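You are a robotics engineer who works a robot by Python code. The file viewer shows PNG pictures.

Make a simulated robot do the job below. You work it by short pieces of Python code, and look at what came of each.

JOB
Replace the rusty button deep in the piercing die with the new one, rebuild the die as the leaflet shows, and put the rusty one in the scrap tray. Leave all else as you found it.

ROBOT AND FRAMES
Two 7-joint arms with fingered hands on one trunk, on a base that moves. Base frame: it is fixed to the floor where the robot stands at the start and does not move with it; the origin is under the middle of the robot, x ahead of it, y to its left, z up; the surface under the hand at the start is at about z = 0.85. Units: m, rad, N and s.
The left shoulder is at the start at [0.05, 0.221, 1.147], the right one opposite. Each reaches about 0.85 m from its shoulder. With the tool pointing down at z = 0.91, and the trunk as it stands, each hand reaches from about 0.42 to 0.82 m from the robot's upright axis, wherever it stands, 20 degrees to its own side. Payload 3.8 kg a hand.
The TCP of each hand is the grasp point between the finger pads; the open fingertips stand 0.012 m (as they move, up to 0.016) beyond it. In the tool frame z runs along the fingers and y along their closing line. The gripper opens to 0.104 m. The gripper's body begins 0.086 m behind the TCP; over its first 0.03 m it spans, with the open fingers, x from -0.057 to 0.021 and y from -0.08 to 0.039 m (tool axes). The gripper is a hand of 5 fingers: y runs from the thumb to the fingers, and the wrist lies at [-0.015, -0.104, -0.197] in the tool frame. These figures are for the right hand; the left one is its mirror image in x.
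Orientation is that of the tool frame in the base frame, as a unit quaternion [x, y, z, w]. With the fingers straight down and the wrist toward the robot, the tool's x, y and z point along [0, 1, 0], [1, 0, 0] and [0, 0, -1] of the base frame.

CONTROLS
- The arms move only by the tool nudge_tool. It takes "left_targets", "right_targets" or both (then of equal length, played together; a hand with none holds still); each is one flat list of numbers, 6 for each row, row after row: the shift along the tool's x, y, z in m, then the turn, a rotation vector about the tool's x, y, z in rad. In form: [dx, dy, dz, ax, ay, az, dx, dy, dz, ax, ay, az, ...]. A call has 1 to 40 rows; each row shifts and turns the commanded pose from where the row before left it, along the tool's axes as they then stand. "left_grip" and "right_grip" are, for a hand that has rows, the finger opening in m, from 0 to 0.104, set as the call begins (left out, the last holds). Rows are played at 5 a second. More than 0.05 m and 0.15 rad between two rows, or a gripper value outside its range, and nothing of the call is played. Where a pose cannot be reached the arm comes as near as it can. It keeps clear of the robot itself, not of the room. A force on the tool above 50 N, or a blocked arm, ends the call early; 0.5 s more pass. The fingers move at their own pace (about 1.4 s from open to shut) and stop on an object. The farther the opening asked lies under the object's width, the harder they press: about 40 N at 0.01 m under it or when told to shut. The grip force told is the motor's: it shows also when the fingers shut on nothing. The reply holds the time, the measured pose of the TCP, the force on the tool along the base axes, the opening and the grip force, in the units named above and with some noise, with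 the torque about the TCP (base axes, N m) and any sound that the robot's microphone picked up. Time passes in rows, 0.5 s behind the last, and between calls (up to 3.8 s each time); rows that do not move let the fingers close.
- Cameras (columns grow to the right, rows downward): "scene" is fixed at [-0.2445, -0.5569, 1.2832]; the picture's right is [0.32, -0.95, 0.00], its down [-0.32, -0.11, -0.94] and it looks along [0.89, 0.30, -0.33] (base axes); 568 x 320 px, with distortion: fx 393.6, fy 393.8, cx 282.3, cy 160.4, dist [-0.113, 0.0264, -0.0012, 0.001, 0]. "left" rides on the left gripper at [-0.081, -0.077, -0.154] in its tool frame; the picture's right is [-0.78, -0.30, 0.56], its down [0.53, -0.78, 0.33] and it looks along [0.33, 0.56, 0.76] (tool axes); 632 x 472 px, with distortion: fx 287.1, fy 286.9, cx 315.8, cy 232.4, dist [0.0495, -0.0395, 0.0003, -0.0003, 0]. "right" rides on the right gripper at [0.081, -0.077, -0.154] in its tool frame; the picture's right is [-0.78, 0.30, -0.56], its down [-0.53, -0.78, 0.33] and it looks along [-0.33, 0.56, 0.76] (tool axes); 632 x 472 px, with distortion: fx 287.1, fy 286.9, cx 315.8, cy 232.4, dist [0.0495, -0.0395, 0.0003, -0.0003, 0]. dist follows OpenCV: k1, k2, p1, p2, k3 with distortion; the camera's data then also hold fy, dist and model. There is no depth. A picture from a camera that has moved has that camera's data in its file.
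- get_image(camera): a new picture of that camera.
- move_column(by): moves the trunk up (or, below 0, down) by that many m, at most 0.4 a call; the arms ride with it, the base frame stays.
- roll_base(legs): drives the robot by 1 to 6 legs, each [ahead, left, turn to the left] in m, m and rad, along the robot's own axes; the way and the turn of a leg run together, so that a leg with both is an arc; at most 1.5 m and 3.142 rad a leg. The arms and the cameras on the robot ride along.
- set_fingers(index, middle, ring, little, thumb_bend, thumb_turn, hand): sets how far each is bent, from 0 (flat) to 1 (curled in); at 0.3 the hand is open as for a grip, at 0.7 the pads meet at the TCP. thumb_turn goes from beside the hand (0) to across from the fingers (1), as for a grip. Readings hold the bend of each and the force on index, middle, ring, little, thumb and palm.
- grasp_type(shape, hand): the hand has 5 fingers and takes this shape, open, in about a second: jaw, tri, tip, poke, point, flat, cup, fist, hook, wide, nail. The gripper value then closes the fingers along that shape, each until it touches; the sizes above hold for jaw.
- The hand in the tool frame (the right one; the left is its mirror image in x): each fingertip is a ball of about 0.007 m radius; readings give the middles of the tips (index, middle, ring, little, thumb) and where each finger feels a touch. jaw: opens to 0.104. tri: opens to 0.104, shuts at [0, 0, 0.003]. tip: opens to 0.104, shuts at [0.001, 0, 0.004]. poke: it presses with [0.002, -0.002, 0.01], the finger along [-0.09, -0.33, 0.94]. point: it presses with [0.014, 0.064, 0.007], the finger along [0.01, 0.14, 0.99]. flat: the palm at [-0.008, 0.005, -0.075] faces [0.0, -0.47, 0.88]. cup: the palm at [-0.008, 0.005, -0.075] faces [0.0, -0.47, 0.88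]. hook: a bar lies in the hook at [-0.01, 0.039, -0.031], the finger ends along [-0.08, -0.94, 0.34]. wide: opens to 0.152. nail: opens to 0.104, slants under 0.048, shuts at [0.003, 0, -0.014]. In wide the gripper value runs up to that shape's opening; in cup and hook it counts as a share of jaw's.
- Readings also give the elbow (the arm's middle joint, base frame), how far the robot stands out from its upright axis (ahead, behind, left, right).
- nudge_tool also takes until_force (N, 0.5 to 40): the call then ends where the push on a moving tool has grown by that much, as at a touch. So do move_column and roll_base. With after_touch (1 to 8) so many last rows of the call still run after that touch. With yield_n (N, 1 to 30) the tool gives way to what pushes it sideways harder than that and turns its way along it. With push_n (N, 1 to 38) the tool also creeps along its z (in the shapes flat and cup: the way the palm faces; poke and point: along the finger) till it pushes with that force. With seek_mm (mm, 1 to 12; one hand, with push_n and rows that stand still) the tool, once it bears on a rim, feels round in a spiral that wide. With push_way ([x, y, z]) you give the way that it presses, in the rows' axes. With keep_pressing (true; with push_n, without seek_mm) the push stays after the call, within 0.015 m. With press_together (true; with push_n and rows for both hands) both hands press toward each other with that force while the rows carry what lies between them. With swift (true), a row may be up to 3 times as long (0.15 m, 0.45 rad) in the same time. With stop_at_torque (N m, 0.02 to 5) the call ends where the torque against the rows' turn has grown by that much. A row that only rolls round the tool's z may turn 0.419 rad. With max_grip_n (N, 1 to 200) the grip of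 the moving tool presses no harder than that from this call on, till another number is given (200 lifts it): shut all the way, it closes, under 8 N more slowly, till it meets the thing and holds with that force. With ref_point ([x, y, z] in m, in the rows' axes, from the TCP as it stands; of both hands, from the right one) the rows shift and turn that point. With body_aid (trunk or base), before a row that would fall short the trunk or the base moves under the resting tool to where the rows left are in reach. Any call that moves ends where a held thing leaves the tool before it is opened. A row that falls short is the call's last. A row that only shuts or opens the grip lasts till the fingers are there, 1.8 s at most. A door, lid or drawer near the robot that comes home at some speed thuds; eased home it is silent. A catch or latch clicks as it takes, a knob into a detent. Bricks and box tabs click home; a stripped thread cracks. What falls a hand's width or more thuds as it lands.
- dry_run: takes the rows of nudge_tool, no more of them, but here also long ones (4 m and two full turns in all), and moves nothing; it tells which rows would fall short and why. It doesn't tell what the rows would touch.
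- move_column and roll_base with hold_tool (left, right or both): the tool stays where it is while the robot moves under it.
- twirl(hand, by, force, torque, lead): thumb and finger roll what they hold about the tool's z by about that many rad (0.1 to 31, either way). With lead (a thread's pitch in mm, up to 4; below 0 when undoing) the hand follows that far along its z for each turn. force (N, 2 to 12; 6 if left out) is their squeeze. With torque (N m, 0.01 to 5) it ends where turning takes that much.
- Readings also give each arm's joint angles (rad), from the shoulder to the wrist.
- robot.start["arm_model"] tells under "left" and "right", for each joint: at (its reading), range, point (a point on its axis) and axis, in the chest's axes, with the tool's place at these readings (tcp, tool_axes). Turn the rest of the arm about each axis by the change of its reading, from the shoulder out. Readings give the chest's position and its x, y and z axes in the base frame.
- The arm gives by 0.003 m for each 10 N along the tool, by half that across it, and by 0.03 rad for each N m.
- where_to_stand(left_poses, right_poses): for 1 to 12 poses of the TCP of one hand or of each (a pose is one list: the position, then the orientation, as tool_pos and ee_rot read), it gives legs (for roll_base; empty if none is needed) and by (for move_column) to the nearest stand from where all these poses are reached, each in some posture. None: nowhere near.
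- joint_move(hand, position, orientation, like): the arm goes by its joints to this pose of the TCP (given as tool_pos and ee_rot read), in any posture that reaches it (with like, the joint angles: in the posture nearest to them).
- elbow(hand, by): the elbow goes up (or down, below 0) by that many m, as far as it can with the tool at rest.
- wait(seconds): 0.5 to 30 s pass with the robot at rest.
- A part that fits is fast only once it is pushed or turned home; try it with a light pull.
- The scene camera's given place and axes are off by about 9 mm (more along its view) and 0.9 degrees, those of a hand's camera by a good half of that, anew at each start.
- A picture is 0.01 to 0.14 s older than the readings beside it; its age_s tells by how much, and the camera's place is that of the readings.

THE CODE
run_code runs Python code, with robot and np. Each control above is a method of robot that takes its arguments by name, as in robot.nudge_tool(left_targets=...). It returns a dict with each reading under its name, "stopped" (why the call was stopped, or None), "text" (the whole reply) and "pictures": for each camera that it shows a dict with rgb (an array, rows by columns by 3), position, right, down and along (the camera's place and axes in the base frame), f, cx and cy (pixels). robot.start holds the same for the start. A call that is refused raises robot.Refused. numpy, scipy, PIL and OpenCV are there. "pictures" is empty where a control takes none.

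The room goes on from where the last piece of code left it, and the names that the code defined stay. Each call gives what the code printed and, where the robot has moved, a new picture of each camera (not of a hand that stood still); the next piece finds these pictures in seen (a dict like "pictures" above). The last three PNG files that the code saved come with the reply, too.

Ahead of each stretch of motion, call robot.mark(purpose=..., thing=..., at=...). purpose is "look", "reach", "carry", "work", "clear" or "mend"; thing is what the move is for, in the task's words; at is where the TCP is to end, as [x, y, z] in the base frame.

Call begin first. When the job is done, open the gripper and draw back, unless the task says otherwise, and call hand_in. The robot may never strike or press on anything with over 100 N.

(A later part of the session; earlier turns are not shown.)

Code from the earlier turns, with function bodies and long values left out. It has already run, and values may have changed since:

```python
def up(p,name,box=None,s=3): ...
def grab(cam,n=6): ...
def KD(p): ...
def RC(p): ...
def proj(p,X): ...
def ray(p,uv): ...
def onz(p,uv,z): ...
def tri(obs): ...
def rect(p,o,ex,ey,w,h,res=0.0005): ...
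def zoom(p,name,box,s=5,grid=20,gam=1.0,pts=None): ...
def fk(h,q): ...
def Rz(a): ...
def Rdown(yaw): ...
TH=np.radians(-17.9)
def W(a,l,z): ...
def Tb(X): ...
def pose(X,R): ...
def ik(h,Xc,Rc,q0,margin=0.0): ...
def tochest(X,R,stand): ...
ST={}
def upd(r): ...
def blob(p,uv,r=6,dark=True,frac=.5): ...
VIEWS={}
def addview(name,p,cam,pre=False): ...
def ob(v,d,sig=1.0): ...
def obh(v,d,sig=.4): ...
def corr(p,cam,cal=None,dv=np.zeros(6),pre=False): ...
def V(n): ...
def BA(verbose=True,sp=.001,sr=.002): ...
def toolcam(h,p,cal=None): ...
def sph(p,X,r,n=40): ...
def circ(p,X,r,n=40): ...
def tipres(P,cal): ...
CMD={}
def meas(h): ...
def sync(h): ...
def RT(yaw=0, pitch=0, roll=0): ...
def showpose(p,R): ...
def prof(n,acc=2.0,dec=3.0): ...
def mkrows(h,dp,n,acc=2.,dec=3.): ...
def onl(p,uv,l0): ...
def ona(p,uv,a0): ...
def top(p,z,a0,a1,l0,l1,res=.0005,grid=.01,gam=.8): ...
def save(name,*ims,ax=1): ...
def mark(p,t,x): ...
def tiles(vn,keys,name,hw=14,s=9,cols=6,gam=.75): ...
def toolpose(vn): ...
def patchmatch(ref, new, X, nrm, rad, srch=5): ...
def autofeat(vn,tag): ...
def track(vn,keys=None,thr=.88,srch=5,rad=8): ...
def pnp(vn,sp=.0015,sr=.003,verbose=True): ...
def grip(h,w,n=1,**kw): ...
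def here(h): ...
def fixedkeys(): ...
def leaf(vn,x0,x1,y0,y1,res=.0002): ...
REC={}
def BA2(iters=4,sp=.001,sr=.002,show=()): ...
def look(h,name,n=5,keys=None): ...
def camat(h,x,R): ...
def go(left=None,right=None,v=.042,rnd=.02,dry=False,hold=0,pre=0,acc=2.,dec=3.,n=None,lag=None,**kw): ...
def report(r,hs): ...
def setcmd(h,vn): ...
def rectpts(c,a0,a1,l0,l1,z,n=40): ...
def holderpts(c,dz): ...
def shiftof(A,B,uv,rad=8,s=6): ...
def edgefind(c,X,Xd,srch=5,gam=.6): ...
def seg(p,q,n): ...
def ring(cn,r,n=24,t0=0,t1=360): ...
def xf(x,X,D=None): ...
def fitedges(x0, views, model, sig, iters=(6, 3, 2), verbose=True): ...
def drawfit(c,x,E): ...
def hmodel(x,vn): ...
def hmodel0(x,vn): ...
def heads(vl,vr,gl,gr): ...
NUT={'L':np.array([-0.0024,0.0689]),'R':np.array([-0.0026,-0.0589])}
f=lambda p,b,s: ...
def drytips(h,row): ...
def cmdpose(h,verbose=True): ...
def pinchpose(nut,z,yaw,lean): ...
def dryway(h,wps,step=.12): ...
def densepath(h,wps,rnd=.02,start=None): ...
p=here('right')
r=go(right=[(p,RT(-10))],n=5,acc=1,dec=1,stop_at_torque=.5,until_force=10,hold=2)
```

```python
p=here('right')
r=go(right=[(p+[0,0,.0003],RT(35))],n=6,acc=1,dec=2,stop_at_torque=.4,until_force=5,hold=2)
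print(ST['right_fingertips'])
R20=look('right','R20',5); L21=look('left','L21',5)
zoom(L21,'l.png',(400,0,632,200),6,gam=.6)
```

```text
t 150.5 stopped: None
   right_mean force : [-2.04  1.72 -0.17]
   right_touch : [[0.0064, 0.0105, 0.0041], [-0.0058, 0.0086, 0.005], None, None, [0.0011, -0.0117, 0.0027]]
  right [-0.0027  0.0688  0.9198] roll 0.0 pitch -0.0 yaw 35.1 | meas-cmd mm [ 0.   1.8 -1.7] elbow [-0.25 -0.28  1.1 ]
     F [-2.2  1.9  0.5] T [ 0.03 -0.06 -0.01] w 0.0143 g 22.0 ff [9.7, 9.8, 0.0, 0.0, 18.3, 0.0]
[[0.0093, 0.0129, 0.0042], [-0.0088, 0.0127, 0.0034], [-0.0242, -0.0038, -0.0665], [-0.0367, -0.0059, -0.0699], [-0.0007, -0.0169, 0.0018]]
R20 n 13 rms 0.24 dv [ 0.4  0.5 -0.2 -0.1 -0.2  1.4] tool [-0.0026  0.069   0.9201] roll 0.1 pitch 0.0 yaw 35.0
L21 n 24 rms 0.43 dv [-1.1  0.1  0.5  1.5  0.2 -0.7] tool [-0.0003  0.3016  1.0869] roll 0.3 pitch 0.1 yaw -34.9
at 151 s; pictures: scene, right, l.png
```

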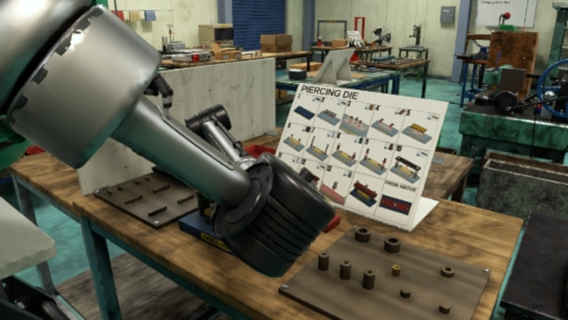

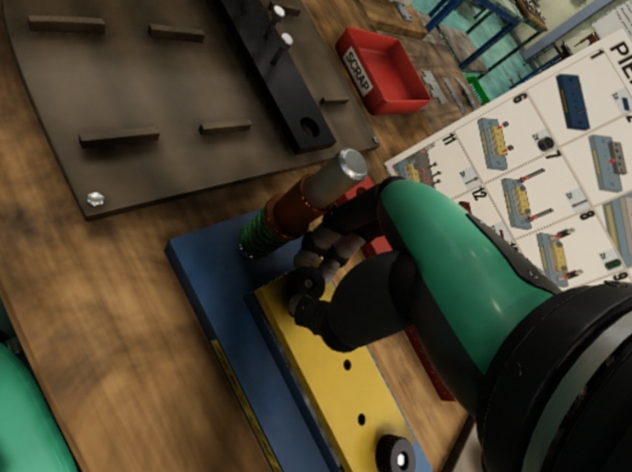

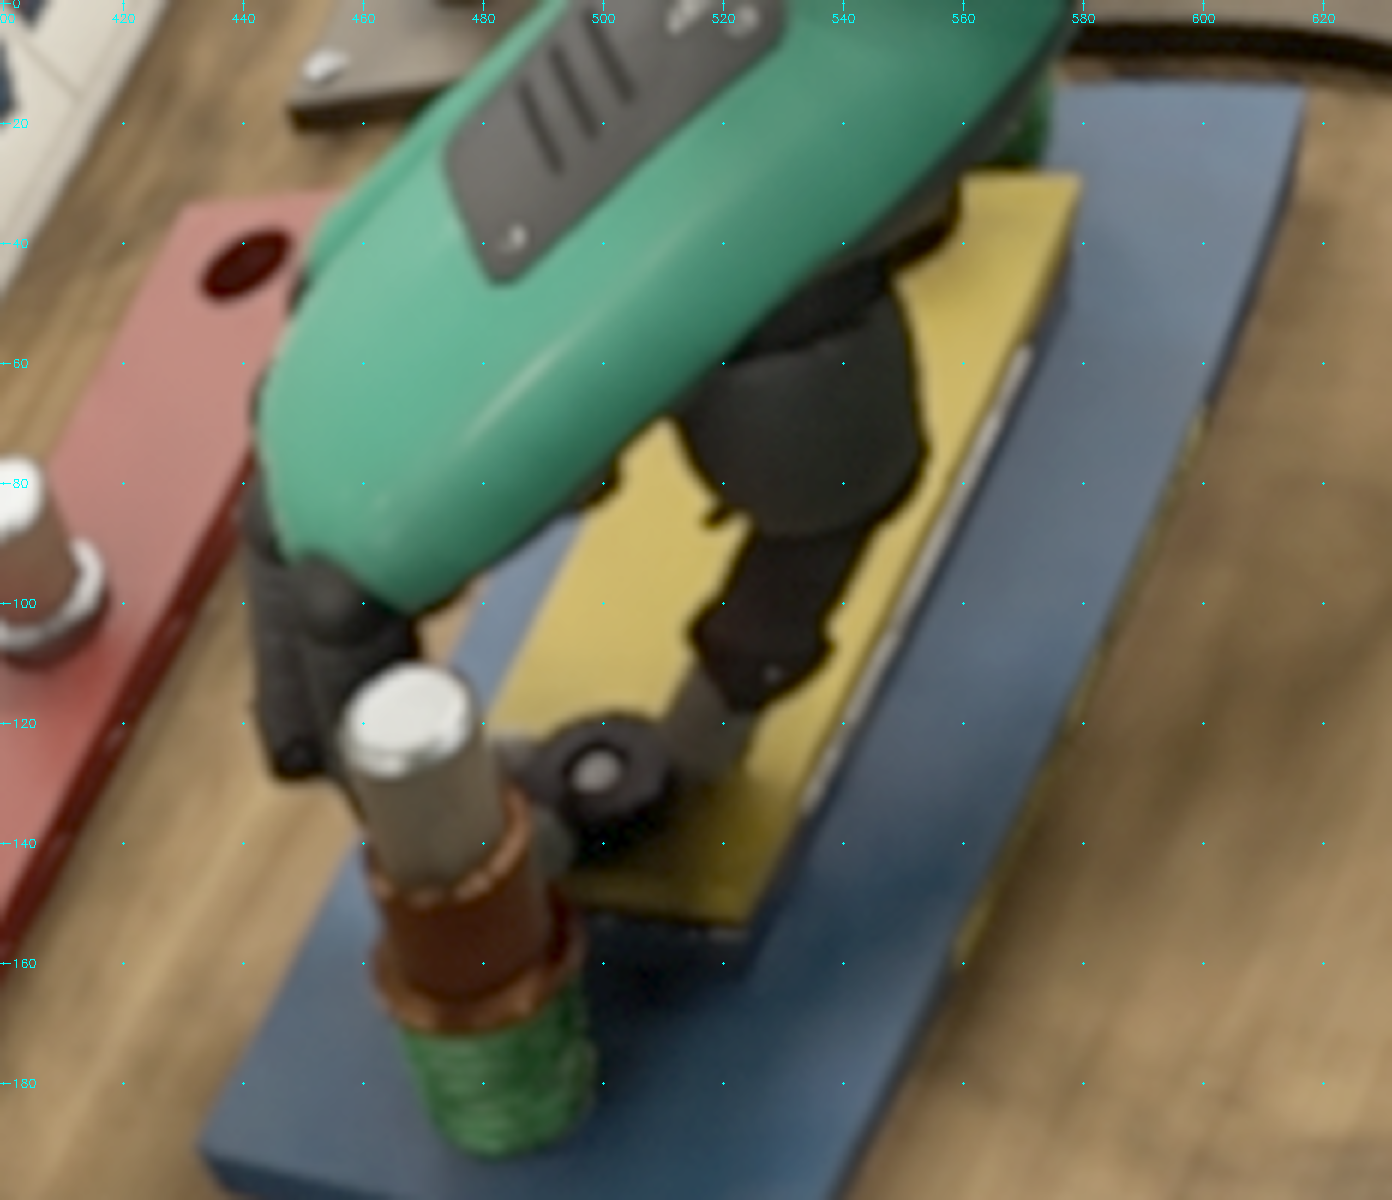

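```python
def brief(r,h,tag=''):
    F=np.array(r.get(h+'_mean force',ST[h+'_force']))@Rz(TH); T=np.array(ST[h+'_wrist_torque'])@Rz(TH)
    ex={k:r[k] for k in r if k not in robot.start and 'joints allow' not in k and 'mean force' not in k and 'touch' not in k and not k.startswith('stopped')}
    print(tag,'t',r['time_s'],'stop',r['stopped'],showpose(*meas(h)),'F',np.round(F,1),'Tz %.2f'%T[2],'w',ST[h+'_width'],'ff',ST[h+'_finger forces'],ex or '')
def swing(h,xyz,yaw,g,n=6,pre=1,hold=0,tag='',**kw):
    dp=densepath(h,[(xyz,RT(yaw))],0); rows,end=mkrows(h,dp,n,1.5,2.)
    big=np.abs(rows[:,5]).max()>.15
    if big: rows[:,3:5]=0
    a={h+'_targets':[float(x) for x in np.vstack([np.zeros((pre,6)),rows,np.zeros((hold,6))]).ravel()]}
    if g is not None: a[h+'_grip']=g
    r=upd(robot.nudge_tool(**a,**kw)); CMD[h]=end
    if r['stopped']: CMD[h]=cmdpose(h,False)
    brief(r,h,tag); return r
def nutz(vn,key,z0,t0=225,t1=315):
    m=lambda x,v:[ring((0,0,0),.0116,14,t0,t1)]
    x=fitedges([*NUT[key],z0,0,0,0],{vn:V(vn)},m,[1e-6,1e-6,.01,1e-6,1e-6,1e-6],iters=(3,2),verbose=False); return x[2]
print([round(nutz(n,'L',.919),4) for n in('L17','L18','L21')])
CMD['right']=cmdpose('right')
NX=(-0.0030,0.0675); zc=.9215
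for i in range(4):
    r=swing('right',(*NX,zc),-38,0.033,tag='back')
    if r['stopped']: break
    zc+=.0004
    r=swing('right',(*NX,zc),36,0.0,tag='turn',max_grip_n=14,hold=2)
    if r['stopped']: break
    look('left','Ln%d'%i,3); print('nut top',nutz('Ln%d'%i,'L',.920))
zoom(VIEWS['Ln%d'%i]['p'],'l.png',(460,90,550,170),9,gam=.5,grid=10,pts=np.vstack([circ(V('Ln%d'%i),W(*NUT['L'],z),.0118,30) for z in(.9055,.919)]))
```

```text
[np.float64(0.9195), np.float64(0.9193), np.float64(0.92)]
right cmd [-0.0024  0.0676  0.92  ] roll 0.0 pitch -0.0 yaw 35.0 | meas [-0.0027  0.0688  0.9198] roll 0.0 pitch -0.0 yaw 35.1 [1.0002 1.     1.    ]
back t 153.2 stop None [-0.0022  0.0673  0.9212] roll -0.0 pitch -0.3 yaw -38.0 F [-0.2  0.3 -0.1] Tz -0.02 w 0.0338 ff [0.0, 0.0, 0.0, 0.0, 0.0, 0.0] 
turn t 156.0 stop None [-0.0031  0.0686  0.9223] roll -0.2 pitch 0.3 yaw 36.1 F [0.7 3.  0.3] Tz -0.04 w 0.0152 ff [7.4, 7.2, 0.0, 0.0, 12.4, 0.0] 
Ln0 n 23 rms 0.32 dv [-1.   0.1  0.4  1.3  0.  -0.6] tool [-0.0001  0.3018  1.0869] roll 0.3 pitch 0.1 yaw -34.9
nut top 0.9202313884577402
back t 158.7 stop None [-0.0034  0.0667  0.9231] roll 0.2 pitch 0.2 yaw -38.0 F [-0.1 -0.1  0.4] Tz 0.03 w 0.0335 ff [0.0, 0.0, 0.0, 0.0, 0.0, 0.0] 
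turn t 161.7 stop None [-0.0035  0.0677  0.9231] roll -0.1 pitch 0.1 yaw 36.0 F [-0.5  0.6 -0.5] Tz -0.03 w 0.0144 ff [7.6, 5.4, 0.1, 0.1, 12.7, 0.0] 
Ln1 n 25 rms 0.41 dv [-1.2  0.1  0.5  1.5  0.5 -0.7] tool [-0.0001  0.3014  1.0872] roll 0.3 pitch 0.1 yaw -34.9
nut top 0.9207737096799342
back t 164.5 stop None [-0.0033  0.0679  0.9235] roll 0.3 pitch -0.3 yaw -38.0 F [-0.1 -0.4 -0.7] Tz 0.03 w 0.0316 ff [0.1, 0.1, 0.0, 0.1, 0.0, 0.0] 
turn t 167.3 stop None [-0.0043  0.0683  0.9215] roll -0.2 pitch -0.0 yaw 35.9 F [-1.2  2.4 -0.1] Tz -0.01 w 0.0126 ff [7.6, 7.7, 0.0, 0.0, 13.4, 0.0] 
Ln2 n 24 rms 0.44 dv [-0.8 -0.1  0.5  1.2 -0.  -0.9] tool [-0.0003  0.3015  1.0869] roll 0.3 pitch 0.1 yaw -34.9
nut top 0.9206933019000555
back t 170.0 stop None [-0.0028  0.0674  0.9216] roll 0.3 pitch -0.2 yaw -38.1 F [0.1 0.3 0. ] Tz -0.01 w 0.0326 ff [0.0, 0.0, 0.1, 0.1, 0.0, 0.0] 
turn t 172.8 stop None [-0.003   0.0681  0.9236] roll -0.2 pitch 0.1 yaw 36.0 F [-0.1  2.7 -0.3] Tz 0.00 w 0.0133 ff [8.9, 4.9, 0.0, 0.1, 13.0, 0.0] 
Ln3 n 24 rms 0.37 dv [-0.7 -0.1  0.4  1.1 -0.3 -0.8] tool [-0.0006  0.3016  1.087 ] roll 0.3 pitch 0.1 yaw -34.8
nut top 0.920995012948415
at 173 s; pictures: scene, right, l.png
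```

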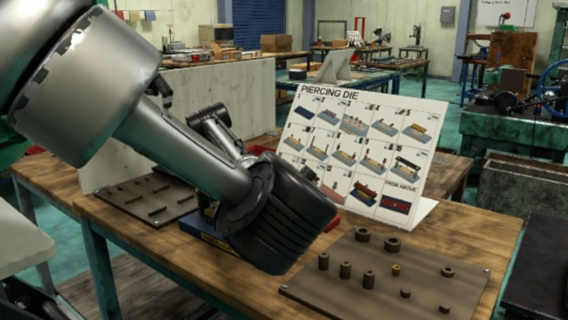

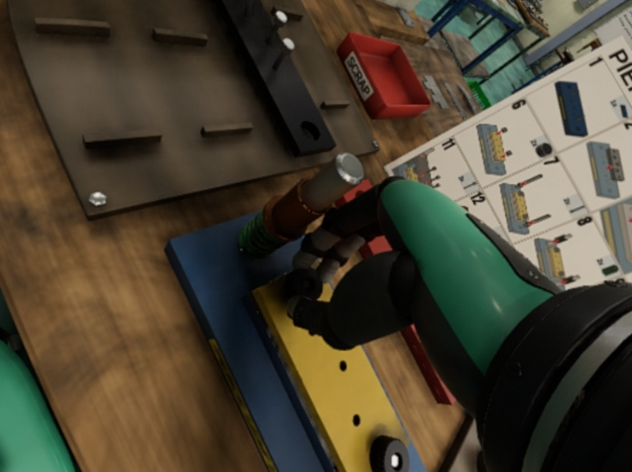

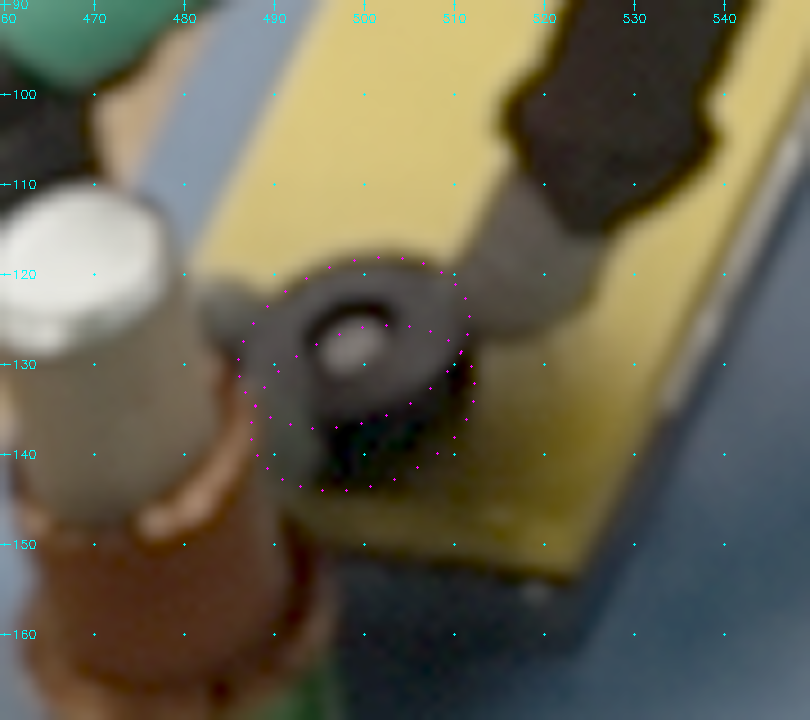

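```python
zc=.9222; NS={'L':5}
def undo(h,key,NX,zc,k,y0,y1,pull=.002,dz=.0003):
    for i in range(k):
        r=swing(h,(*NX,zc),y0,0.033,n=5,tag='back')
        if r['stopped']: return zc,'stopped'
        zc+=dz; NS[key]=NS.get(key,0)+1
        r=swing(h,(*NX,zc+pull),y1,0.0,tag='turn%d'%NS[key],max_grip_n=14,hold=3)
        if r['stopped']: return zc,'stopped'
        if r[h+'_mean force'][2]>-1.2: return zc,'light'
    return zc,'on'
zc,s=undo('right','L',(-0.0030,0.0678),zc,5,-38,36); print(zc,s)
look('left','Ln5',3); print('nut top',nutz('Ln5','L',.922))
zoom(VIEWS['Ln5']['p'],'l.png',(460,90,550,170),9,gam=.5,grid=10,pts=np.vstack([circ(V('Ln5'),W(*NUT['L'],z),.0118,30) for z in(.9055,.919)]))
```

```text
back t 175.5 stop None [-0.0037  0.068   0.9231] roll 0.0 pitch 0.3 yaw -38.2 F [0.7 0.  0.2] Tz -0.03 w 0.0319 ff [0.0, 0.0, 0.0, 0.0, 0.1, 0.1] 
turn6 t 178.4 stop None [-0.0042  0.0671  0.9238] roll -0.1 pitch -0.1 yaw 35.6 F [-2.3  0.3 -1.7] Tz -0.04 w 0.0141 ff [5.9, 5.9, 0.0, 0.1, 12.7, 0.0] 
back t 180.9 stop None [-0.0036  0.0664  0.923 ] roll 0.0 pitch 0.3 yaw -38.1 F [0.9 0.6 0. ] Tz -0.02 w 0.0336 ff [0.0, 0.0, 0.0, 0.0, 0.1, 0.0] 
turn7 t 183.9 stop None [-0.0033  0.0695  0.9229] roll -0.2 pitch 0.1 yaw 36.0 F [-1.2  2.1 -2.3] Tz -0.04 w 0.016 ff [6.6, 6.2, 0.0, 0.1, 12.1, 0.1] 
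back t 186.4 stop None [-0.004   0.067   0.9222] roll 0.0 pitch -0.0 yaw -37.9 F [0.4 0.1 0.4] Tz 0.01 w 0.0313 ff [0.1, 0.1, 0.0, 0.0, 0.0, 0.0] 
turn8 t 189.4 stop None [-0.0026  0.0692  0.9242] roll -0.0 pitch -0.3 yaw 35.9 F [-0.2  2.3 -2.5] Tz -0.01 w 0.0129 ff [9.8, 7.7, 0.0, 0.0, 12.0, 0.1] 
back t 191.8 stop None [-0.0022  0.0678  0.9218] roll 0.1 pitch -0.1 yaw -38.0 F [-0.9  0.3  0.4] Tz 0.02 w 0.0314 ff [0.0, 0.0, 0.0, 0.1, 0.1, 0.1] 
turn9 t 195.0 stop None [-0.0036  0.0683  0.9233] roll -0.0 pitch 0.2 yaw 36.0 F [-1.   2.3 -2.6] Tz -0.02 w 0.0135 ff [6.7, 7.4, 0.0, 0.0, 13.1, 0.0] 
back t 197.6 stop None [-0.0023  0.0682  0.9235] roll 0.1 pitch 0.0 yaw -37.7 F [0.2 0.3 0.2] Tz 0.02 w 0.0306 ff [0.0, 0.0, 0.1, 0.0, 0.0, 0.0] 
turn10 t 200.5 stop None [-0.003   0.0681  0.9254] roll 0.2 pitch 0.0 yaw 35.7 F [-0.9  0.2 -2.9] Tz -0.01 w 0.0136 ff [7.0, 7.2, 0.0, 0.0, 12.8, 0.0] 
0.9236999999999999 on
Ln5 n 24 rms 0.39 dv [-0.9 -0.2  0.4  0.9 -0.  -0.6] tool [0.0001 0.3011 1.087 ] roll 0.3 pitch 0.1 yaw -34.9
nut top 0.9224549832386467
at 201 s; pictures: scene, l.png
```

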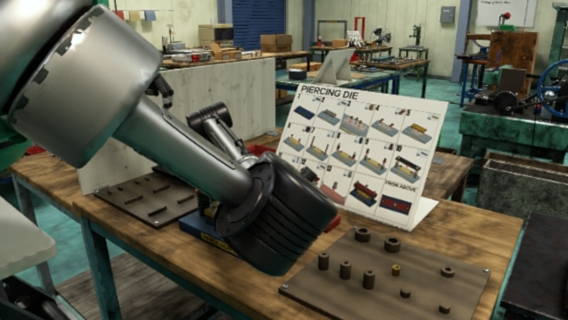

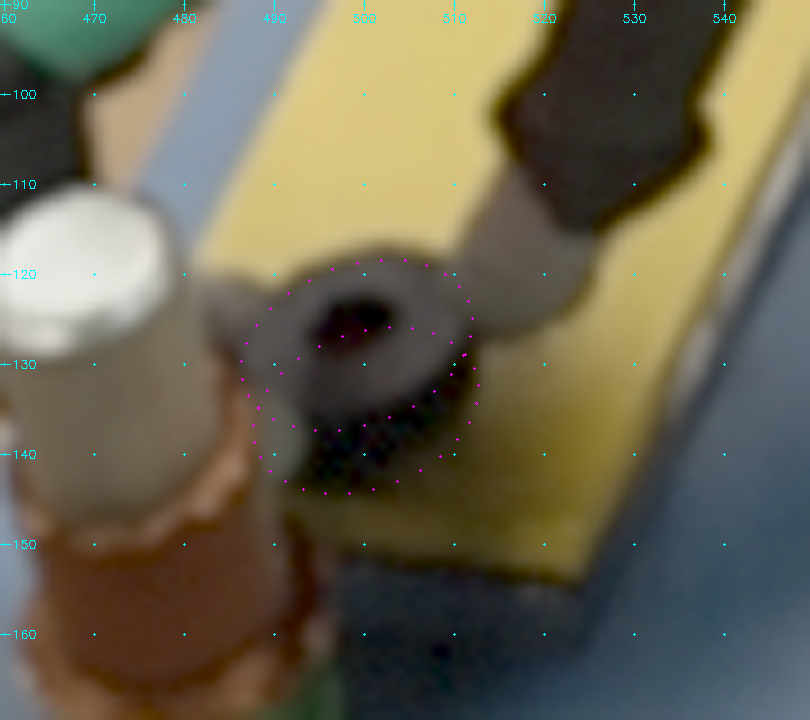

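```python
zc,s=undo('right','L',(-0.0031,0.0680),zc,6,-39,37); print(zc,s)
look('left','Ln6',3); print('nut top',nutz('Ln6','L',zc))
zoom(VIEWS['Ln6']['p'],'l.png',(460,90,550,170),7,gam=.5,grid=10,pts=np.vstack([circ(V('Ln6'),W(*NUT['L'],z),.0118,30) for z in(.9055,.919)]))
```

```text
back t 203.2 stop None [-0.0031  0.0676  0.9236] roll 0.0 pitch -0.0 yaw -38.9 F [ 0.7 -0.3  0.5] Tz -0.02 w 0.0303 ff [0.0, 0.0, 0.1, 0.0, 0.0, 0.0] 
turn11 t 205.8 stop None [-0.0046  0.0682  0.9243] roll -0.1 pitch 0.1 yaw 36.7 F [-2.6  0.7 -1.6] Tz 0.01 w 0.0174 ff [5.5, 5.9, 0.0, 0.1, 12.4, 0.0] 
back t 208.3 stop None [-0.0036  0.0664  0.9245] roll -0.3 pitch -0.1 yaw -38.9 F [ 0.1  1.  -0.3] Tz 0.03 w 0.0344 ff [0.0, 0.1, 0.1, 0.1, 0.0, 0.0] 
turn12 t 211.5 stop None [-0.0041  0.0676  0.9252] roll 0.1 pitch 0.2 yaw 37.0 F [ 0.4  0.  -4. ] Tz -0.01 w 0.0166 ff [7.0, 5.0, 0.0, 0.0, 11.4, 0.1] 
back t 213.9 stop None [-0.0042  0.068   0.9252] roll 0.4 pitch -0.0 yaw -38.7 F [-0.2 -0.1  0.3] Tz -0.02 w 0.0335 ff [0.0, 0.0, 0.0, 0.0, 0.0, 0.0] 
turn13 t 216.8 stop None [-0.0036  0.0687  0.9248] roll -0.1 pitch -0.2 yaw 37.1 F [-0.6  2.4 -3.1] Tz -0.02 w 0.0147 ff [8.2, 6.6, 0.0, 0.0, 11.7, 0.0] 
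back t 219.7 stop None [-0.0025  0.0668  0.9235] roll 0.1 pitch -0.1 yaw -38.6 F [ 0.4 -0.6 -0.4] Tz 0.03 w 0.0334 ff [0.1, 0.0, 0.0, 0.0, 0.0, 0.0] 
turn14 t 222.7 stop None [-0.0031  0.0694  0.9249] roll 0.3 pitch -0.0 yaw 36.9 F [-0.8  2.2 -2.5] Tz -0.03 w 0.0149 ff [5.9, 6.7, 0.0, 0.0, 12.1, 0.1] 
back t 225.2 stop None [-0.0019  0.0673  0.9254] roll 0.3 pitch -0.2 yaw -38.9 F [-0.3 -0.8  0.2] Tz -0.03 w 0.0329 ff [0.0, 0.0, 0.0, 0.1, 0.0, 0.0] 
turn15 t 228.2 stop None [-0.0039  0.0696  0.9246] roll 0.1 pitch 0.2 yaw 37.0 F [-1.4  2.  -2.5] Tz -0.02 w 0.0151 ff [7.1, 6.6, 0.1, 0.0, 11.7, 0.0] 
back t 231.3 stop None [-0.0033  0.0692  0.9244] roll 0.3 pitch -0.0 yaw -39.0 F [ 0.4  0.3 -0.3] Tz 0.01 w 0.0318 ff [0.0, 0.1, 0.1, 0.0, 0.0, 0.0] 
turn16 t 234.4 stop None [-0.0039  0.0693  0.9259] roll 0.1 pitch -0.1 yaw 37.0 F [-1.9  1.7 -3.6] Tz -0.01 w 0.0133 ff [6.3, 6.6, 0.0, 0.1, 13.3, 0.0] 
0.9254999999999997 on
Ln6 n 24 rms 0.47 dv [-0.7 -0.2  0.3  0.9 -0.5 -0.9] tool [-0.0004  0.3014  1.087 ] roll 0.3 pitch 0.1 yaw -34.8
nut top 0.9239603490547106
at 234 s; pictures: scene, l.png
```

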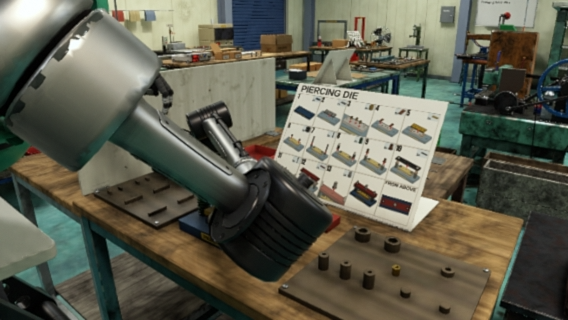

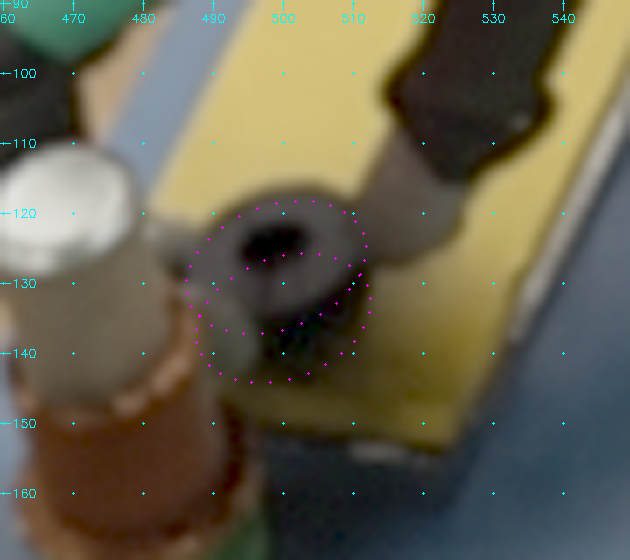

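```python
p=here('right')
r=go(right=[(p+[-.0005,.0005,.003],None)],n=3,acc=1,dec=1,hold=3,until_force=7)
look('left','Ln7',3); print('nut top',nutz('Ln7','L',zc))
```

```text
t 235.8 stopped: None
   right_mean force : [-1.96  2.28 -6.7 ]
   right_touch : [[0.0074, 0.0089, 0.0036], [-0.0088, 0.0102, 0.0034], None, None, [-0.0007, -0.0108, 0.0036]]
  right [-0.0043  0.0692  0.9264] roll 0.0 pitch -0.2 yaw 37.0 | meas-cmd mm [-0.7  0.7 -4.1] elbow [-0.25 -0.28  1.1 ]
     F [-3.   2.7 -7.1] T [ 0.01  0.01 -0.04] w 0.0128 g 13.7 ff [6.2, 6.9, 0.1, 0.0, 13.0, 0.0]
Ln7 n 24 rms 0.48 dv [-0.3 -0.3  0.2  0.8 -0.9 -0.8] tool [-0.0002  0.3013  1.0868] roll 0.3 pitch 0.1 yaw -34.8
nut top 0.9239744468383292
at 236 s; pictures: scene
```

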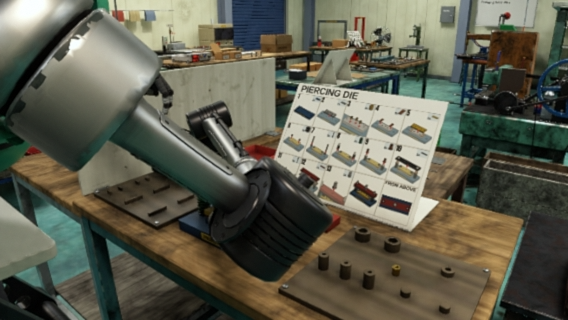

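```python
def undo(h,key,NX,zc,k,y0,y1,pull=.002,dz=.0003):
    for i in range(k):
        r=swing(h,(*NX,zc),y0,0.032,n=5,tag=None)
        if r['stopped']: return zc,'stopped'
        zc+=dz; NS[key]=NS.get(key,0)+1
        r=swing(h,(*NX,zc+pull),y1,0.0,n=5,tag='turn%d'%NS[key],max_grip_n=14,hold=2)
        if r['stopped']: return zc,'stopped'
        if r[h+'_mean force'][2]>-1.3: return zc,'light'
    return zc,'on'
_brief=brief
def brief(r,h,tag=''):
    if tag is None and not r['stopped'] and max(ST[h+'_finger forces'])<.5: return
    _brief(r,h,tag)
zc,s=undo('right','L',(-0.0034,0.0683),zc,8,-39,37); print(zc,s)
look('left','Ln8',3); print('nut top',nutz('Ln8','L',zc))
zoom(VIEWS['Ln8']['p'],'l.png',(460,90,550,170),7,gam=.5,grid=10,pts=np.vstack([circ(V('Ln8'),W(*NUT['L'],z),.0118,30) for z in(.9055,.919)]))
```

```text
turn17 t 241.9 stop None [-0.0042  0.0696  0.9253] roll 0.2 pitch -0.3 yaw 37.1 F [-1.   2.1 -2.9] Tz -0.02 w 0.0139 ff [7.4, 6.3, 0.0, 0.1, 12.2, 0.1] 
turn18 t 247.4 stop None [-0.0043  0.0688  0.9255] roll 0.1 pitch 0.1 yaw 37.0 F [-1.  -1.3 -4. ] Tz -0.02 w 0.0135 ff [6.7, 7.5, 0.1, 0.1, 13.1, 0.0] 
turn19 t 252.3 stop None [-0.0039  0.0687  0.9248] roll 0.0 pitch -0.0 yaw 37.1 F [-3.   0.6 -1. ] Tz -0.03 w 0.0153 ff [5.7, 5.6, 0.1, 0.0, 12.5, 0.0] 
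0.9263999999999996 light
Ln8 n 24 rms 0.41 dv [ 0.8 -0.5  0.   0.7  0.2  0.1] tool [-0.0009  0.3011  1.0872] roll 0.4 pitch 0.1 yaw -34.9
nut top 0.924529382965082
at 252 s; pictures: scene, l.png
```

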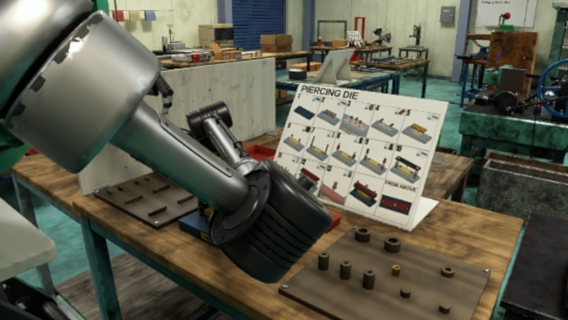

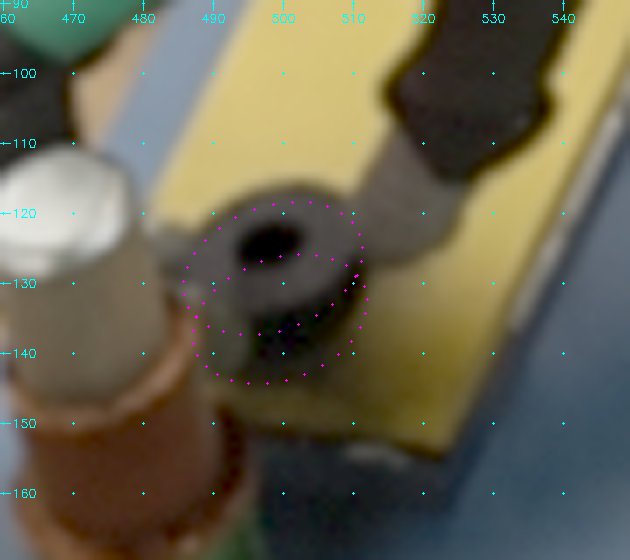

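```python
print(showpose(*CMD['right'])); CMD['right']=cmdpose('right')
p=here('right')
r=go(right=[(p+[0,0,.003],None)],n=3,acc=1,dec=1,hold=2,until_force=7)
look('left','Ln9',3); print('nut top',nutz('Ln9','L',zc))
```

```text
[-0.0034  0.0683  0.9284] roll 0.0 pitch -0.0 yaw 37.0
right cmd [-0.0032  0.0685  0.927 ] roll 0.0 pitch 0.0 yaw 37.1 | meas [-0.0039  0.0687  0.9248] roll 0.0 pitch -0.0 yaw 37.1 [1.0003 1.0001 1.    ]
t 253.5 stopped: None
   right_mean force : [-3.32  1.67 -4.36]
   right_touch : [[0.0066, 0.0092, 0.0039], [-0.0082, 0.0106, 0.0036], None, None, [-0.0013, -0.0111, 0.0027]]
  right [-0.0041  0.0688  0.9253] roll 0.1 pitch -0.2 yaw 37.0 | meas-cmd mm [-0.9  0.2 -4.7] elbow [-0.25 -0.28  1.1 ]
     F [-2.9  1.9 -5.8] T [ 0.01 -0.01 -0.03] w 0.0153 g 13.9 ff [5.2, 6.0, 0.0, 0.0, 12.6, 0.0]
Ln9 n 24 rms 0.45 dv [ 0.6 -0.5 -0.   0.6  0.4  0. ] tool [-0.0004  0.3016  1.0871] roll 0.3 pitch 0.1 yaw -34.9
nut top 0.924407178308801
at 254 s; pictures: scene
```

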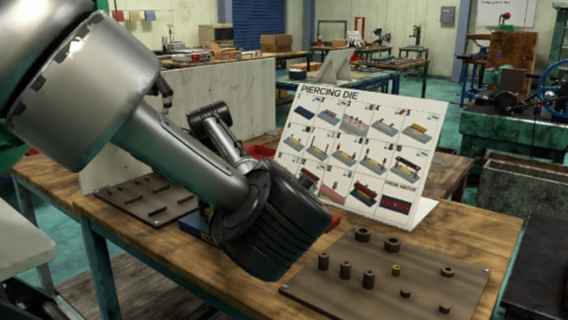

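```python
zc=.9252
zc,s=undo('right','L',(-0.0036,0.0687),zc,8,-39,37,pull=.003); print(zc,s)
look('left','Ln10',3); print('nut top',nutz('Ln10','L',zc))
zoom(VIEWS['Ln10']['p'],'l.png',(460,90,550,170),7,gam=.5,grid=10,pts=np.vstack([circ(V('Ln10'),W(*NUT['L'],z),.0118,30) for z in(.9055,.919)]))
```

```text
turn20 t 259.0 stop None [-0.004   0.0687  0.9296] roll 0.3 pitch -0.2 yaw 36.9 F [-0.9  0.4 -0.6] Tz 0.01 w 0.0158 ff [4.8, 4.9, 0.0, 0.0, 9.1, 0.0] 
0.9255 light
Ln10 n 24 rms 0.46 dv [ 0.6  0.1  0.4  1.8  0.8 -0.4] tool [-0.0005  0.3016  1.0867] roll 0.3 pitch 0.2 yaw -34.9
nut top 0.9285229009711989
at 259 s; pictures: scene, l.png
```

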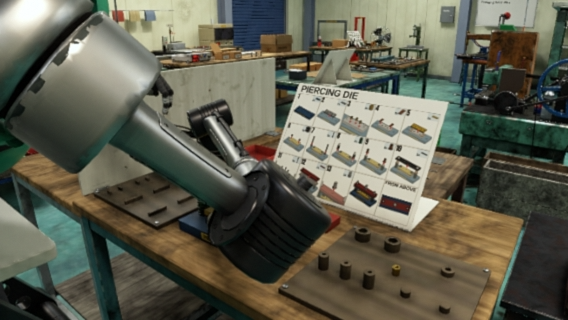

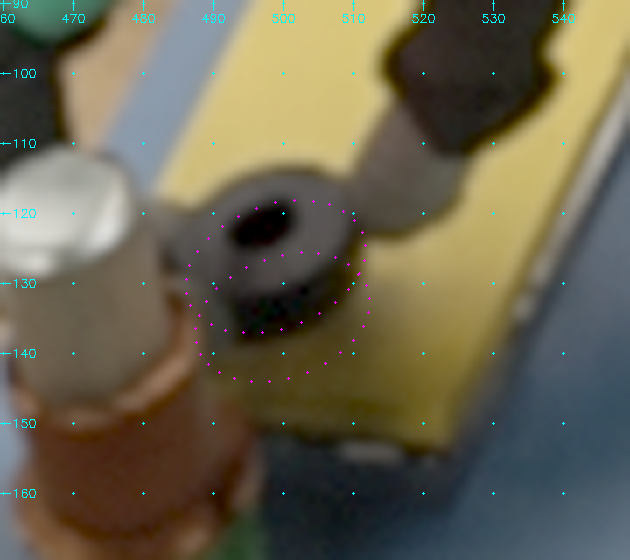

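```python
R21=look('right','R21',4); REC['nutL_free']=dict(vis=toolpose('R21'),cmd=CMD['right'],tips=ST['right_fingertips'])
p=here('right'); NP={'L':np.array([0.072,-0.225])}
mark('carry','left knurled nut',(*NP['L'],.877))
r=go(right=[((p[0],p[1],.955),None),((0.055,-0.02,.975),RT(30)),((0.075,-0.16,.965),RT(25)),((*NP['L'],.93),RT(25)),((*NP['L'],.888),None)],v=.035,rnd=.02,acc=3,dry=True)
```

```text
R21 n 13 rms 0.27 dv [-0.1  0.2 -0.   0.2 -1.   0. ] tool [-0.0028  0.0691  0.9294] roll 0.2 pitch -0.2 yaw 36.8
{'right': 15} every row is in reach
right fingertips at the last pose, as now bent (base frame): [[0.42, -0.462, 0.884], [0.422, -0.48, 0.884], [0.405, -0.498, 0.953], [0.406, -0.51, 0.958], [0.39, -0.474, 0.885]]
at 259 s; pictures: scene
```

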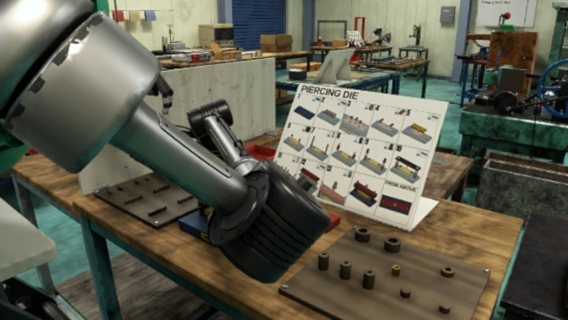

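```python
r=go(right=[((p[0],p[1],.975),None),((0.02,0.0,1.035),RT(30)),((0.06,-0.17,1.035),RT(25)),((*NP['L'],.97),RT(25)),((*NP['L'],.886),None)],v=.04,rnd=.025,acc=3)
r=go(right=[((*NP['L'],.871),None)],v=.003,acc=1,dec=1,until_force=3)
R22=look('right','R22',4)
```

```text
t 262.6 stopped: None
   right_touch : [[0.0062, 0.0096, 0.0029], [-0.0069, 0.0091, 0.0044], None, None, [0.0011, -0.0117, 0.0032]]
  right [ 0.0725 -0.2261  0.8849] roll -0.2 pitch -0.2 yaw 25.2 | meas-cmd mm [ 0.5 -1.1 -1.1] elbow [-0.32 -0.4   1.14]
     F [-0.3  0.1  0.3] T [0.01 0.03 0.06] w 0.0167 g 10.2 ff [4.9, 5.8, 0.0, 0.1, 8.9, 0.0]
t 264.5 stopped: stopped in row 7 (right hand): the force on the tool changed by as much as was asked; the commanded pose now lies on the row's line, as far along as the tool got
   right_touch : [[0.0057, 0.0086, 0.0027], [-0.0075, 0.0093, 0.0042], None, None, [0.0003, -0.0113, 0.0033]]
  right [ 0.0735 -0.2255  0.8761] roll -0.2 pitch -0.2 yaw 25.2 | meas-cmd mm [ 1.5 -0.5  5.1] elbow [-0.32 -0.4   1.13]
     F [-0.2  0.3  0.6] T [-0.01 -0.04  0.  ] w 0.0168 g 12.1 ff [6.0, 6.6, 0.1, 0.0, 10.4, 0.0]
R22 n 14 rms 0.43 dv [ 0.9 -0.  -0.   0.7 -1.5 -1.6] tool [ 0.0731 -0.2244  0.8759] roll -0.1 pitch -0.1 yaw 25.2
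at 265 s; pictures: scene, right
```

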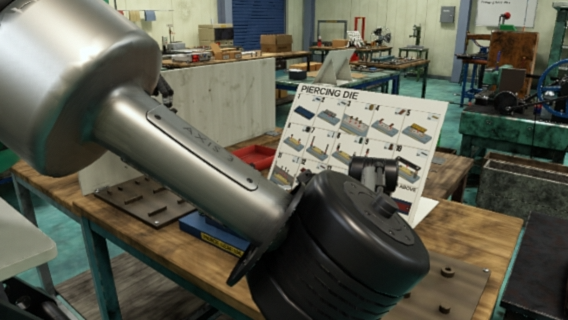

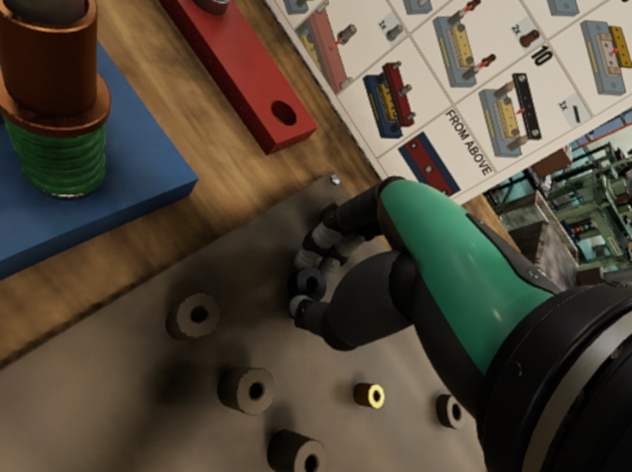

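```python
REC['nutL_drop']=dict(vis=toolpose('R22'),meas=meas('right'))
CMD['right']=cmdpose('right'); CMD['left']=cmdpose('left')
p=here('right')
mark('reach','right knurled nut',(*NUT['R'],.95))
r=go(right=[((p[0],p[1],.94),None),((0.0,-0.29,1.087),RT(35))],left=[((-0.002,0.02,1.06),RT(-37)),((NUT['R'][0]-.001,NUT['R'][1],1.03),None),((NUT['R'][0]-.001,NUT['R'][1],.945),None)],pre=1,lag={'left':2},rnd=.025,right_grip=0.036,left_grip=0.034)
L22=look('left','L22',5); R23=look('right','R23',5)
```

```text
right cmd [ 0.0722 -0.2251  0.875 ] roll 0.0 pitch 0.0 yaw 25.0 | meas [ 0.0735 -0.2255  0.8761] roll -0.2 pitch -0.2 yaw 25.2 [0.9998 1.0002 1.    ]
left cmd [-0.0007  0.3019  1.0865] roll 0.3 pitch 0.2 yaw -34.9 | meas [0.0004 0.3021 1.0853] roll 0.3 pitch 0.1 yaw -34.9 [0.9998 0.9998 1.    ]
t 269.4 stopped: None
  left [-0.0028 -0.0594  0.9441] roll 0.0 pitch -0.0 yaw -36.8 | meas-cmd mm [ 0.8 -0.5 -0.9] elbow [-0.24  0.3   1.1 ]
     F [-0.1 -0.6  0.1] T [ 0.01  0.   -0.01] w 0.0336 g 0.1 ff [0.0, 0.0, 0.0, 0.0, 0.1, 0.0]
  right [ 0.0004 -0.2908  1.087 ] roll -0.1 pitch 0.1 yaw 35.1 | meas-cmd mm [ 0.4 -0.8 -0. ] elbow [-0.39 -0.47  1.25]
     F [ 0.3  0.1 -0.2] T [0.   0.03 0.01] w 0.0356 g 0.2 ff [0.1, 0.0, 0.0, 0.1, 0.0, 0.0]
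L22 n 21 rms 0.27 dv [ 0.2  0.8 -1.1  2.  -3.8 -3.6] tool [-0.0034 -0.0591  0.9451] roll 0.1 pitch 0.3 yaw -36.6
R23 n 36 rms 0.30 dv [-0.2  0.6 -0.4  1.6 -0.7  0.4] tool [ 0.0016 -0.289   1.0883] roll -0.1 pitch -0.0 yaw 35.0
at 269 s; pictures: scene, right, left
```

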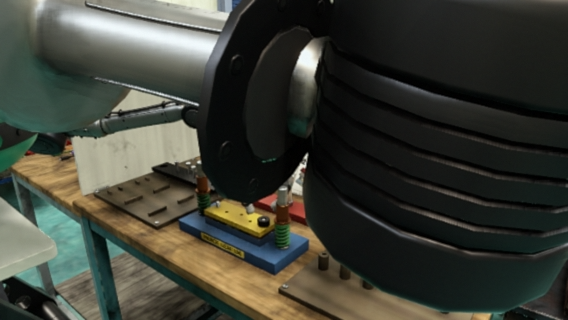

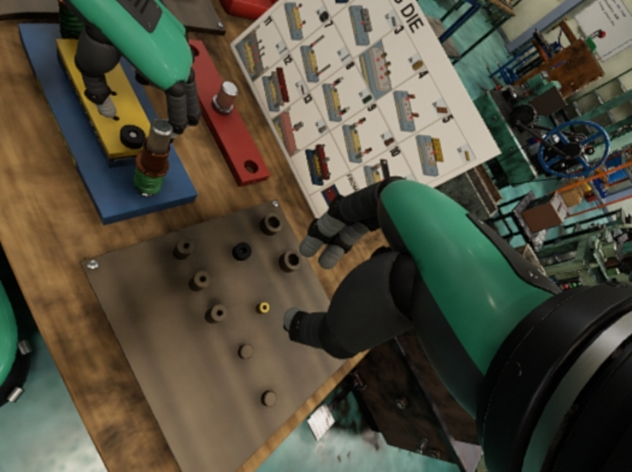

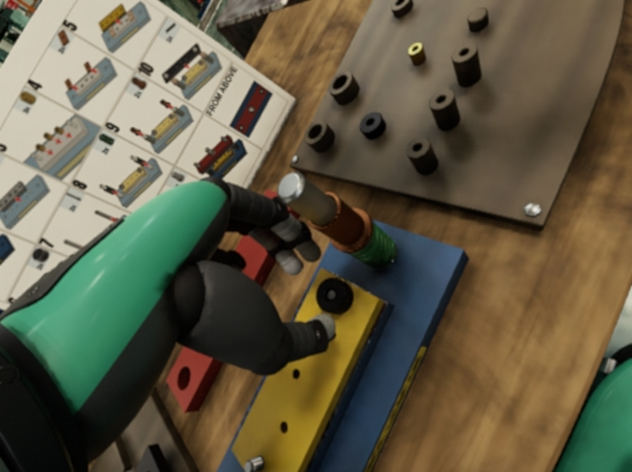

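```python
mark('reach','right knurled nut',(*NUT['R'],.921))
NXR=(NUT['R'][0]-.0005,NUT['R'][1]+.0002)
r=go(left=[((*NXR,.9208),RT(-37))],v=.007,acc=1,dec=2,until_force=4)
if not r['stopped']:
    mark('work','right knurled nut',(*NUT['R'],.925))
    r=grip('left',0.0,n=2,max_grip_n=24)
    r=go(left=[((*NXR,.9208),RT(-15))],n=6,acc=1,dec=1,stop_at_torque=.15,until_force=10,hold=2)
    print(ST['left_fingertips'])
```

```text
t 271.0 stopped: None
  left [-0.0033 -0.0592  0.92  ] roll 0.0 pitch -0.0 yaw -36.8 | meas-cmd mm [-0.2 -0.5 -0.8] elbow [-0.24  0.3   1.09]
     F [-0.4  0.4 -0.1] T [-0.03  0.01 -0.02] w 0.0336 g 0.1 ff [0.0, 0.0, 0.0, 0.0, 0.0, 0.0]
t 272.5 stopped: None
   left_mean force : [ 0.26 -0.03  0.11]
   left_touch : [[-0.0065, 0.0102, 0.0023], [0.0058, 0.0101, 0.0039], None, None, [-0.0001, -0.0119, 0.0023]]
  left [-0.0036 -0.0591  0.9197] roll 0.0 pitch -0.0 yaw -36.8 | meas-cmd mm [-0.5 -0.4 -1.1] elbow [-0.24  0.3   1.09]
     F [ 0.5 -0.4 -0.1] T [-0.03  0.01  0.02] w 0.0181 g 16.6 ff [6.2, 6.8, 0.1, 0.0, 13.5, 0.0]
     tips [[-0.0071, 0.0145, 0.0031], [0.0086, 0.0137, 0.0041], [0.0256, -0.0062, -0.0581], [0.0356, -0.008, -0.0646], [0.0002, -0.0175, 0.0021]]
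t 274.9 stopped: None
   left_mean force : [-2.99 -0.43  0.22]
   left_touch : [[-0.0061, 0.0095, 0.0034], [0.0067, 0.009, 0.0055], None, None, [0.0014, -0.0111, 0.0019]]
  left [-0.005  -0.0597  0.9199] roll -0.3 pitch -0.0 yaw -15.0 | meas-cmd mm [-1.9 -1.  -0.9] elbow [-0.26  0.27  1.08]
     F [-3.6  0.2  0.2] T [ 0.03  0.01 -0.11] w 0.0146 g 24.0 ff [12.8, 9.3, 0.0, 0.0, 20.5, 0.1]
[[-0.0087, 0.0129, 0.003], [0.01, 0.0127, 0.0026], [0.0251, -0.0039, -0.0646], [0.0369, -0.006, -0.0706], [0.0016, -0.0155, 0.0016]]
at 275 s; pictures: scene, left
```

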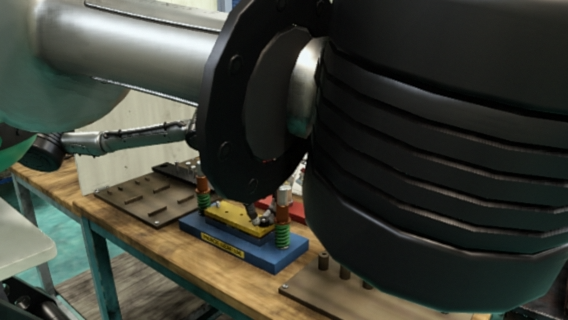

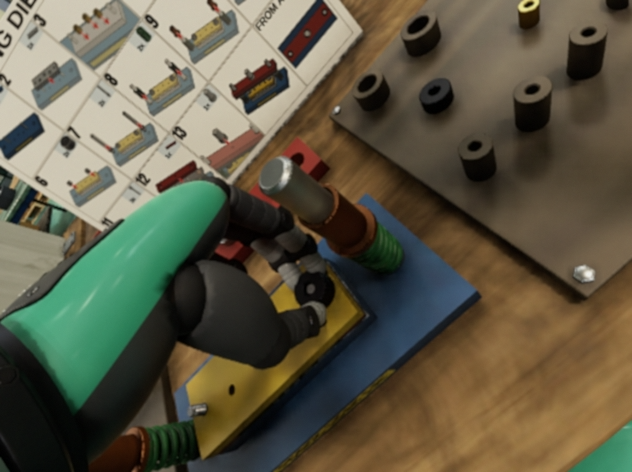

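```python
NXR=(NUT['R'][0]-.001,NUT['R'][1])
r=go(left=[((*NXR,.9211),RT(39))],n=8,acc=1,dec=2,stop_at_torque=.3,until_force=5,hold=2)
NS['R']=1
if not r['stopped']:
    zc,s=undo('left','R',NXR,.9208,8,-37,39,pull=.0003,dz=.00026) if False else (0.9208,'')
    for i in range(9):
        r=swing('left',(*NXR,zc),-37,0.032,n=5,tag=None)
        if r['stopped']: break
        zc+=.00026; NS['R']+=1
        r=swing('left',(*NXR,zc+.0003),39,0.0,n=5,tag='turn%d'%NS['R'],max_grip_n=14)
        if r['stopped']: break
look('right','Rn1',3); print(nutz('Rn1','R',.922,45,135),nutz('R23','R',.919,45,135))
zoom(VIEWS['Rn1']['p'],'r.png',(90,90,190,190),7,gam=.5,grid=10,pts=np.vstack([circ(V('Rn1'),W(*NUT['R'],z),.0118,30) for z in(.9055,.919)]))
```

```text
t 276.8 stopped: stopped in row 7 (left hand): the force on the tool changed by as much as was asked; the commanded pose now lies on the row's line, as far along as the tool got
   left_touch : [[-0.007, 0.011, 0.0037], [0.0061, 0.0077, 0.008], None, None, [-0.002, -0.0122, 0.0019]]
  left [-0.0039 -0.0559  0.9206] roll 0.1 pitch 0.4 yaw 21.5 | meas-cmd mm [-0.3  3.  -0.5] elbow [-0.25  0.21  1.09]
     F [-2.5  2.6 -0.5] T [ 0.1  -0.04  0.03] w 0.0137 g 24.0 ff [14.6, 15.1, 0.1, 0.1, 21.3, 0.0]
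Rn1 n 37 rms 0.30 dv [-0.3  0.7 -0.4  2.  -0.8  0.5] tool [ 0.0013 -0.2889  1.0885] roll -0.1 pitch -0.0 yaw 35.0
0.9224722160390739 0.9196699166062644
at 277 s; pictures: scene, left, r.png
```

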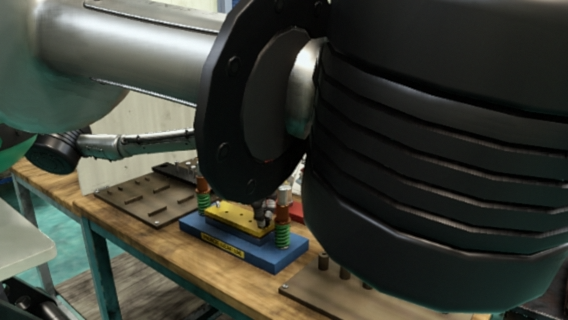

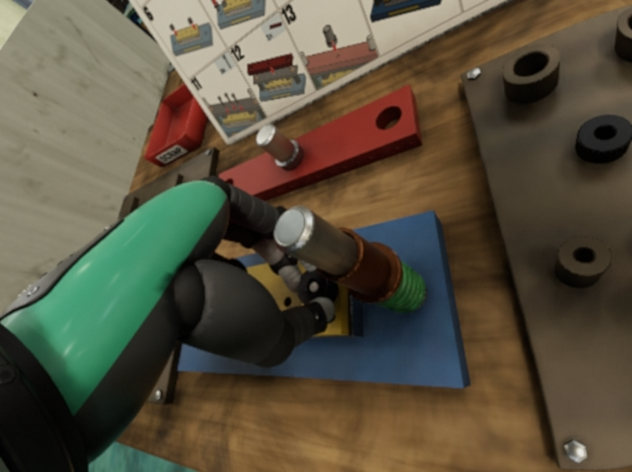

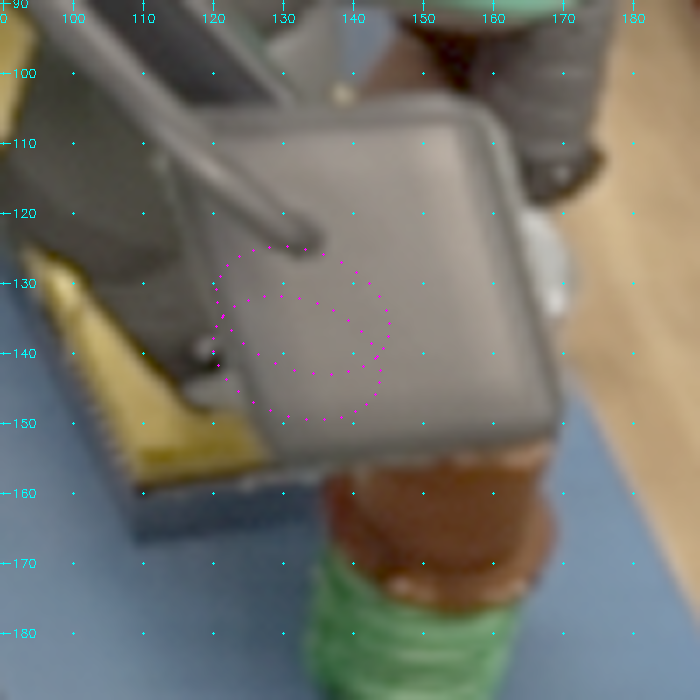

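```python
CMD['left']=cmdpose('left'); print(ST['left_joint angles'],ST['left_fingertips'],ST['chest position'])
L23=look('left','L23',5)
zoom(L23,'l.png',(250,190,430,350),7,gam=.5,grid=0)
S6=grab('scene',6); zoom(S6,'s.png',(190,170,320,280),9,gam=.55,grid=0)
print(dryway('left',[((*NXR,.9211),RT(39))]))
```

```text
left cmd [-0.0043 -0.0574  0.92  ] roll -0.0 pitch 0.1 yaw 21.6 | meas [-0.0039 -0.0559  0.9206] roll 0.1 pitch 0.4 yaw 21.5 [0.9999 0.9999 1.    ]
[0.709, -0.044, -1.157, 1.421, -0.04, -1.696, 1.454] [[-0.0076, 0.0142, 0.0043], [0.0097, 0.0102, 0.0032], [0.0251, -0.0039, -0.0646], [0.0369, -0.006, -0.0706], [-0.0034, -0.0158, 0.0027]] [-0.0431, -0.0554, 1.3034]
L23 n 17 rms 0.42 dv [-0.5 -1.8  0.  -0.3 -1.   0.1] tool [-0.0042 -0.0577  0.9213] roll 0.1 pitch 0.3 yaw 21.6
(4, 'every row is in reach')
at 277 s; pictures: scene, l.png, s.png
```

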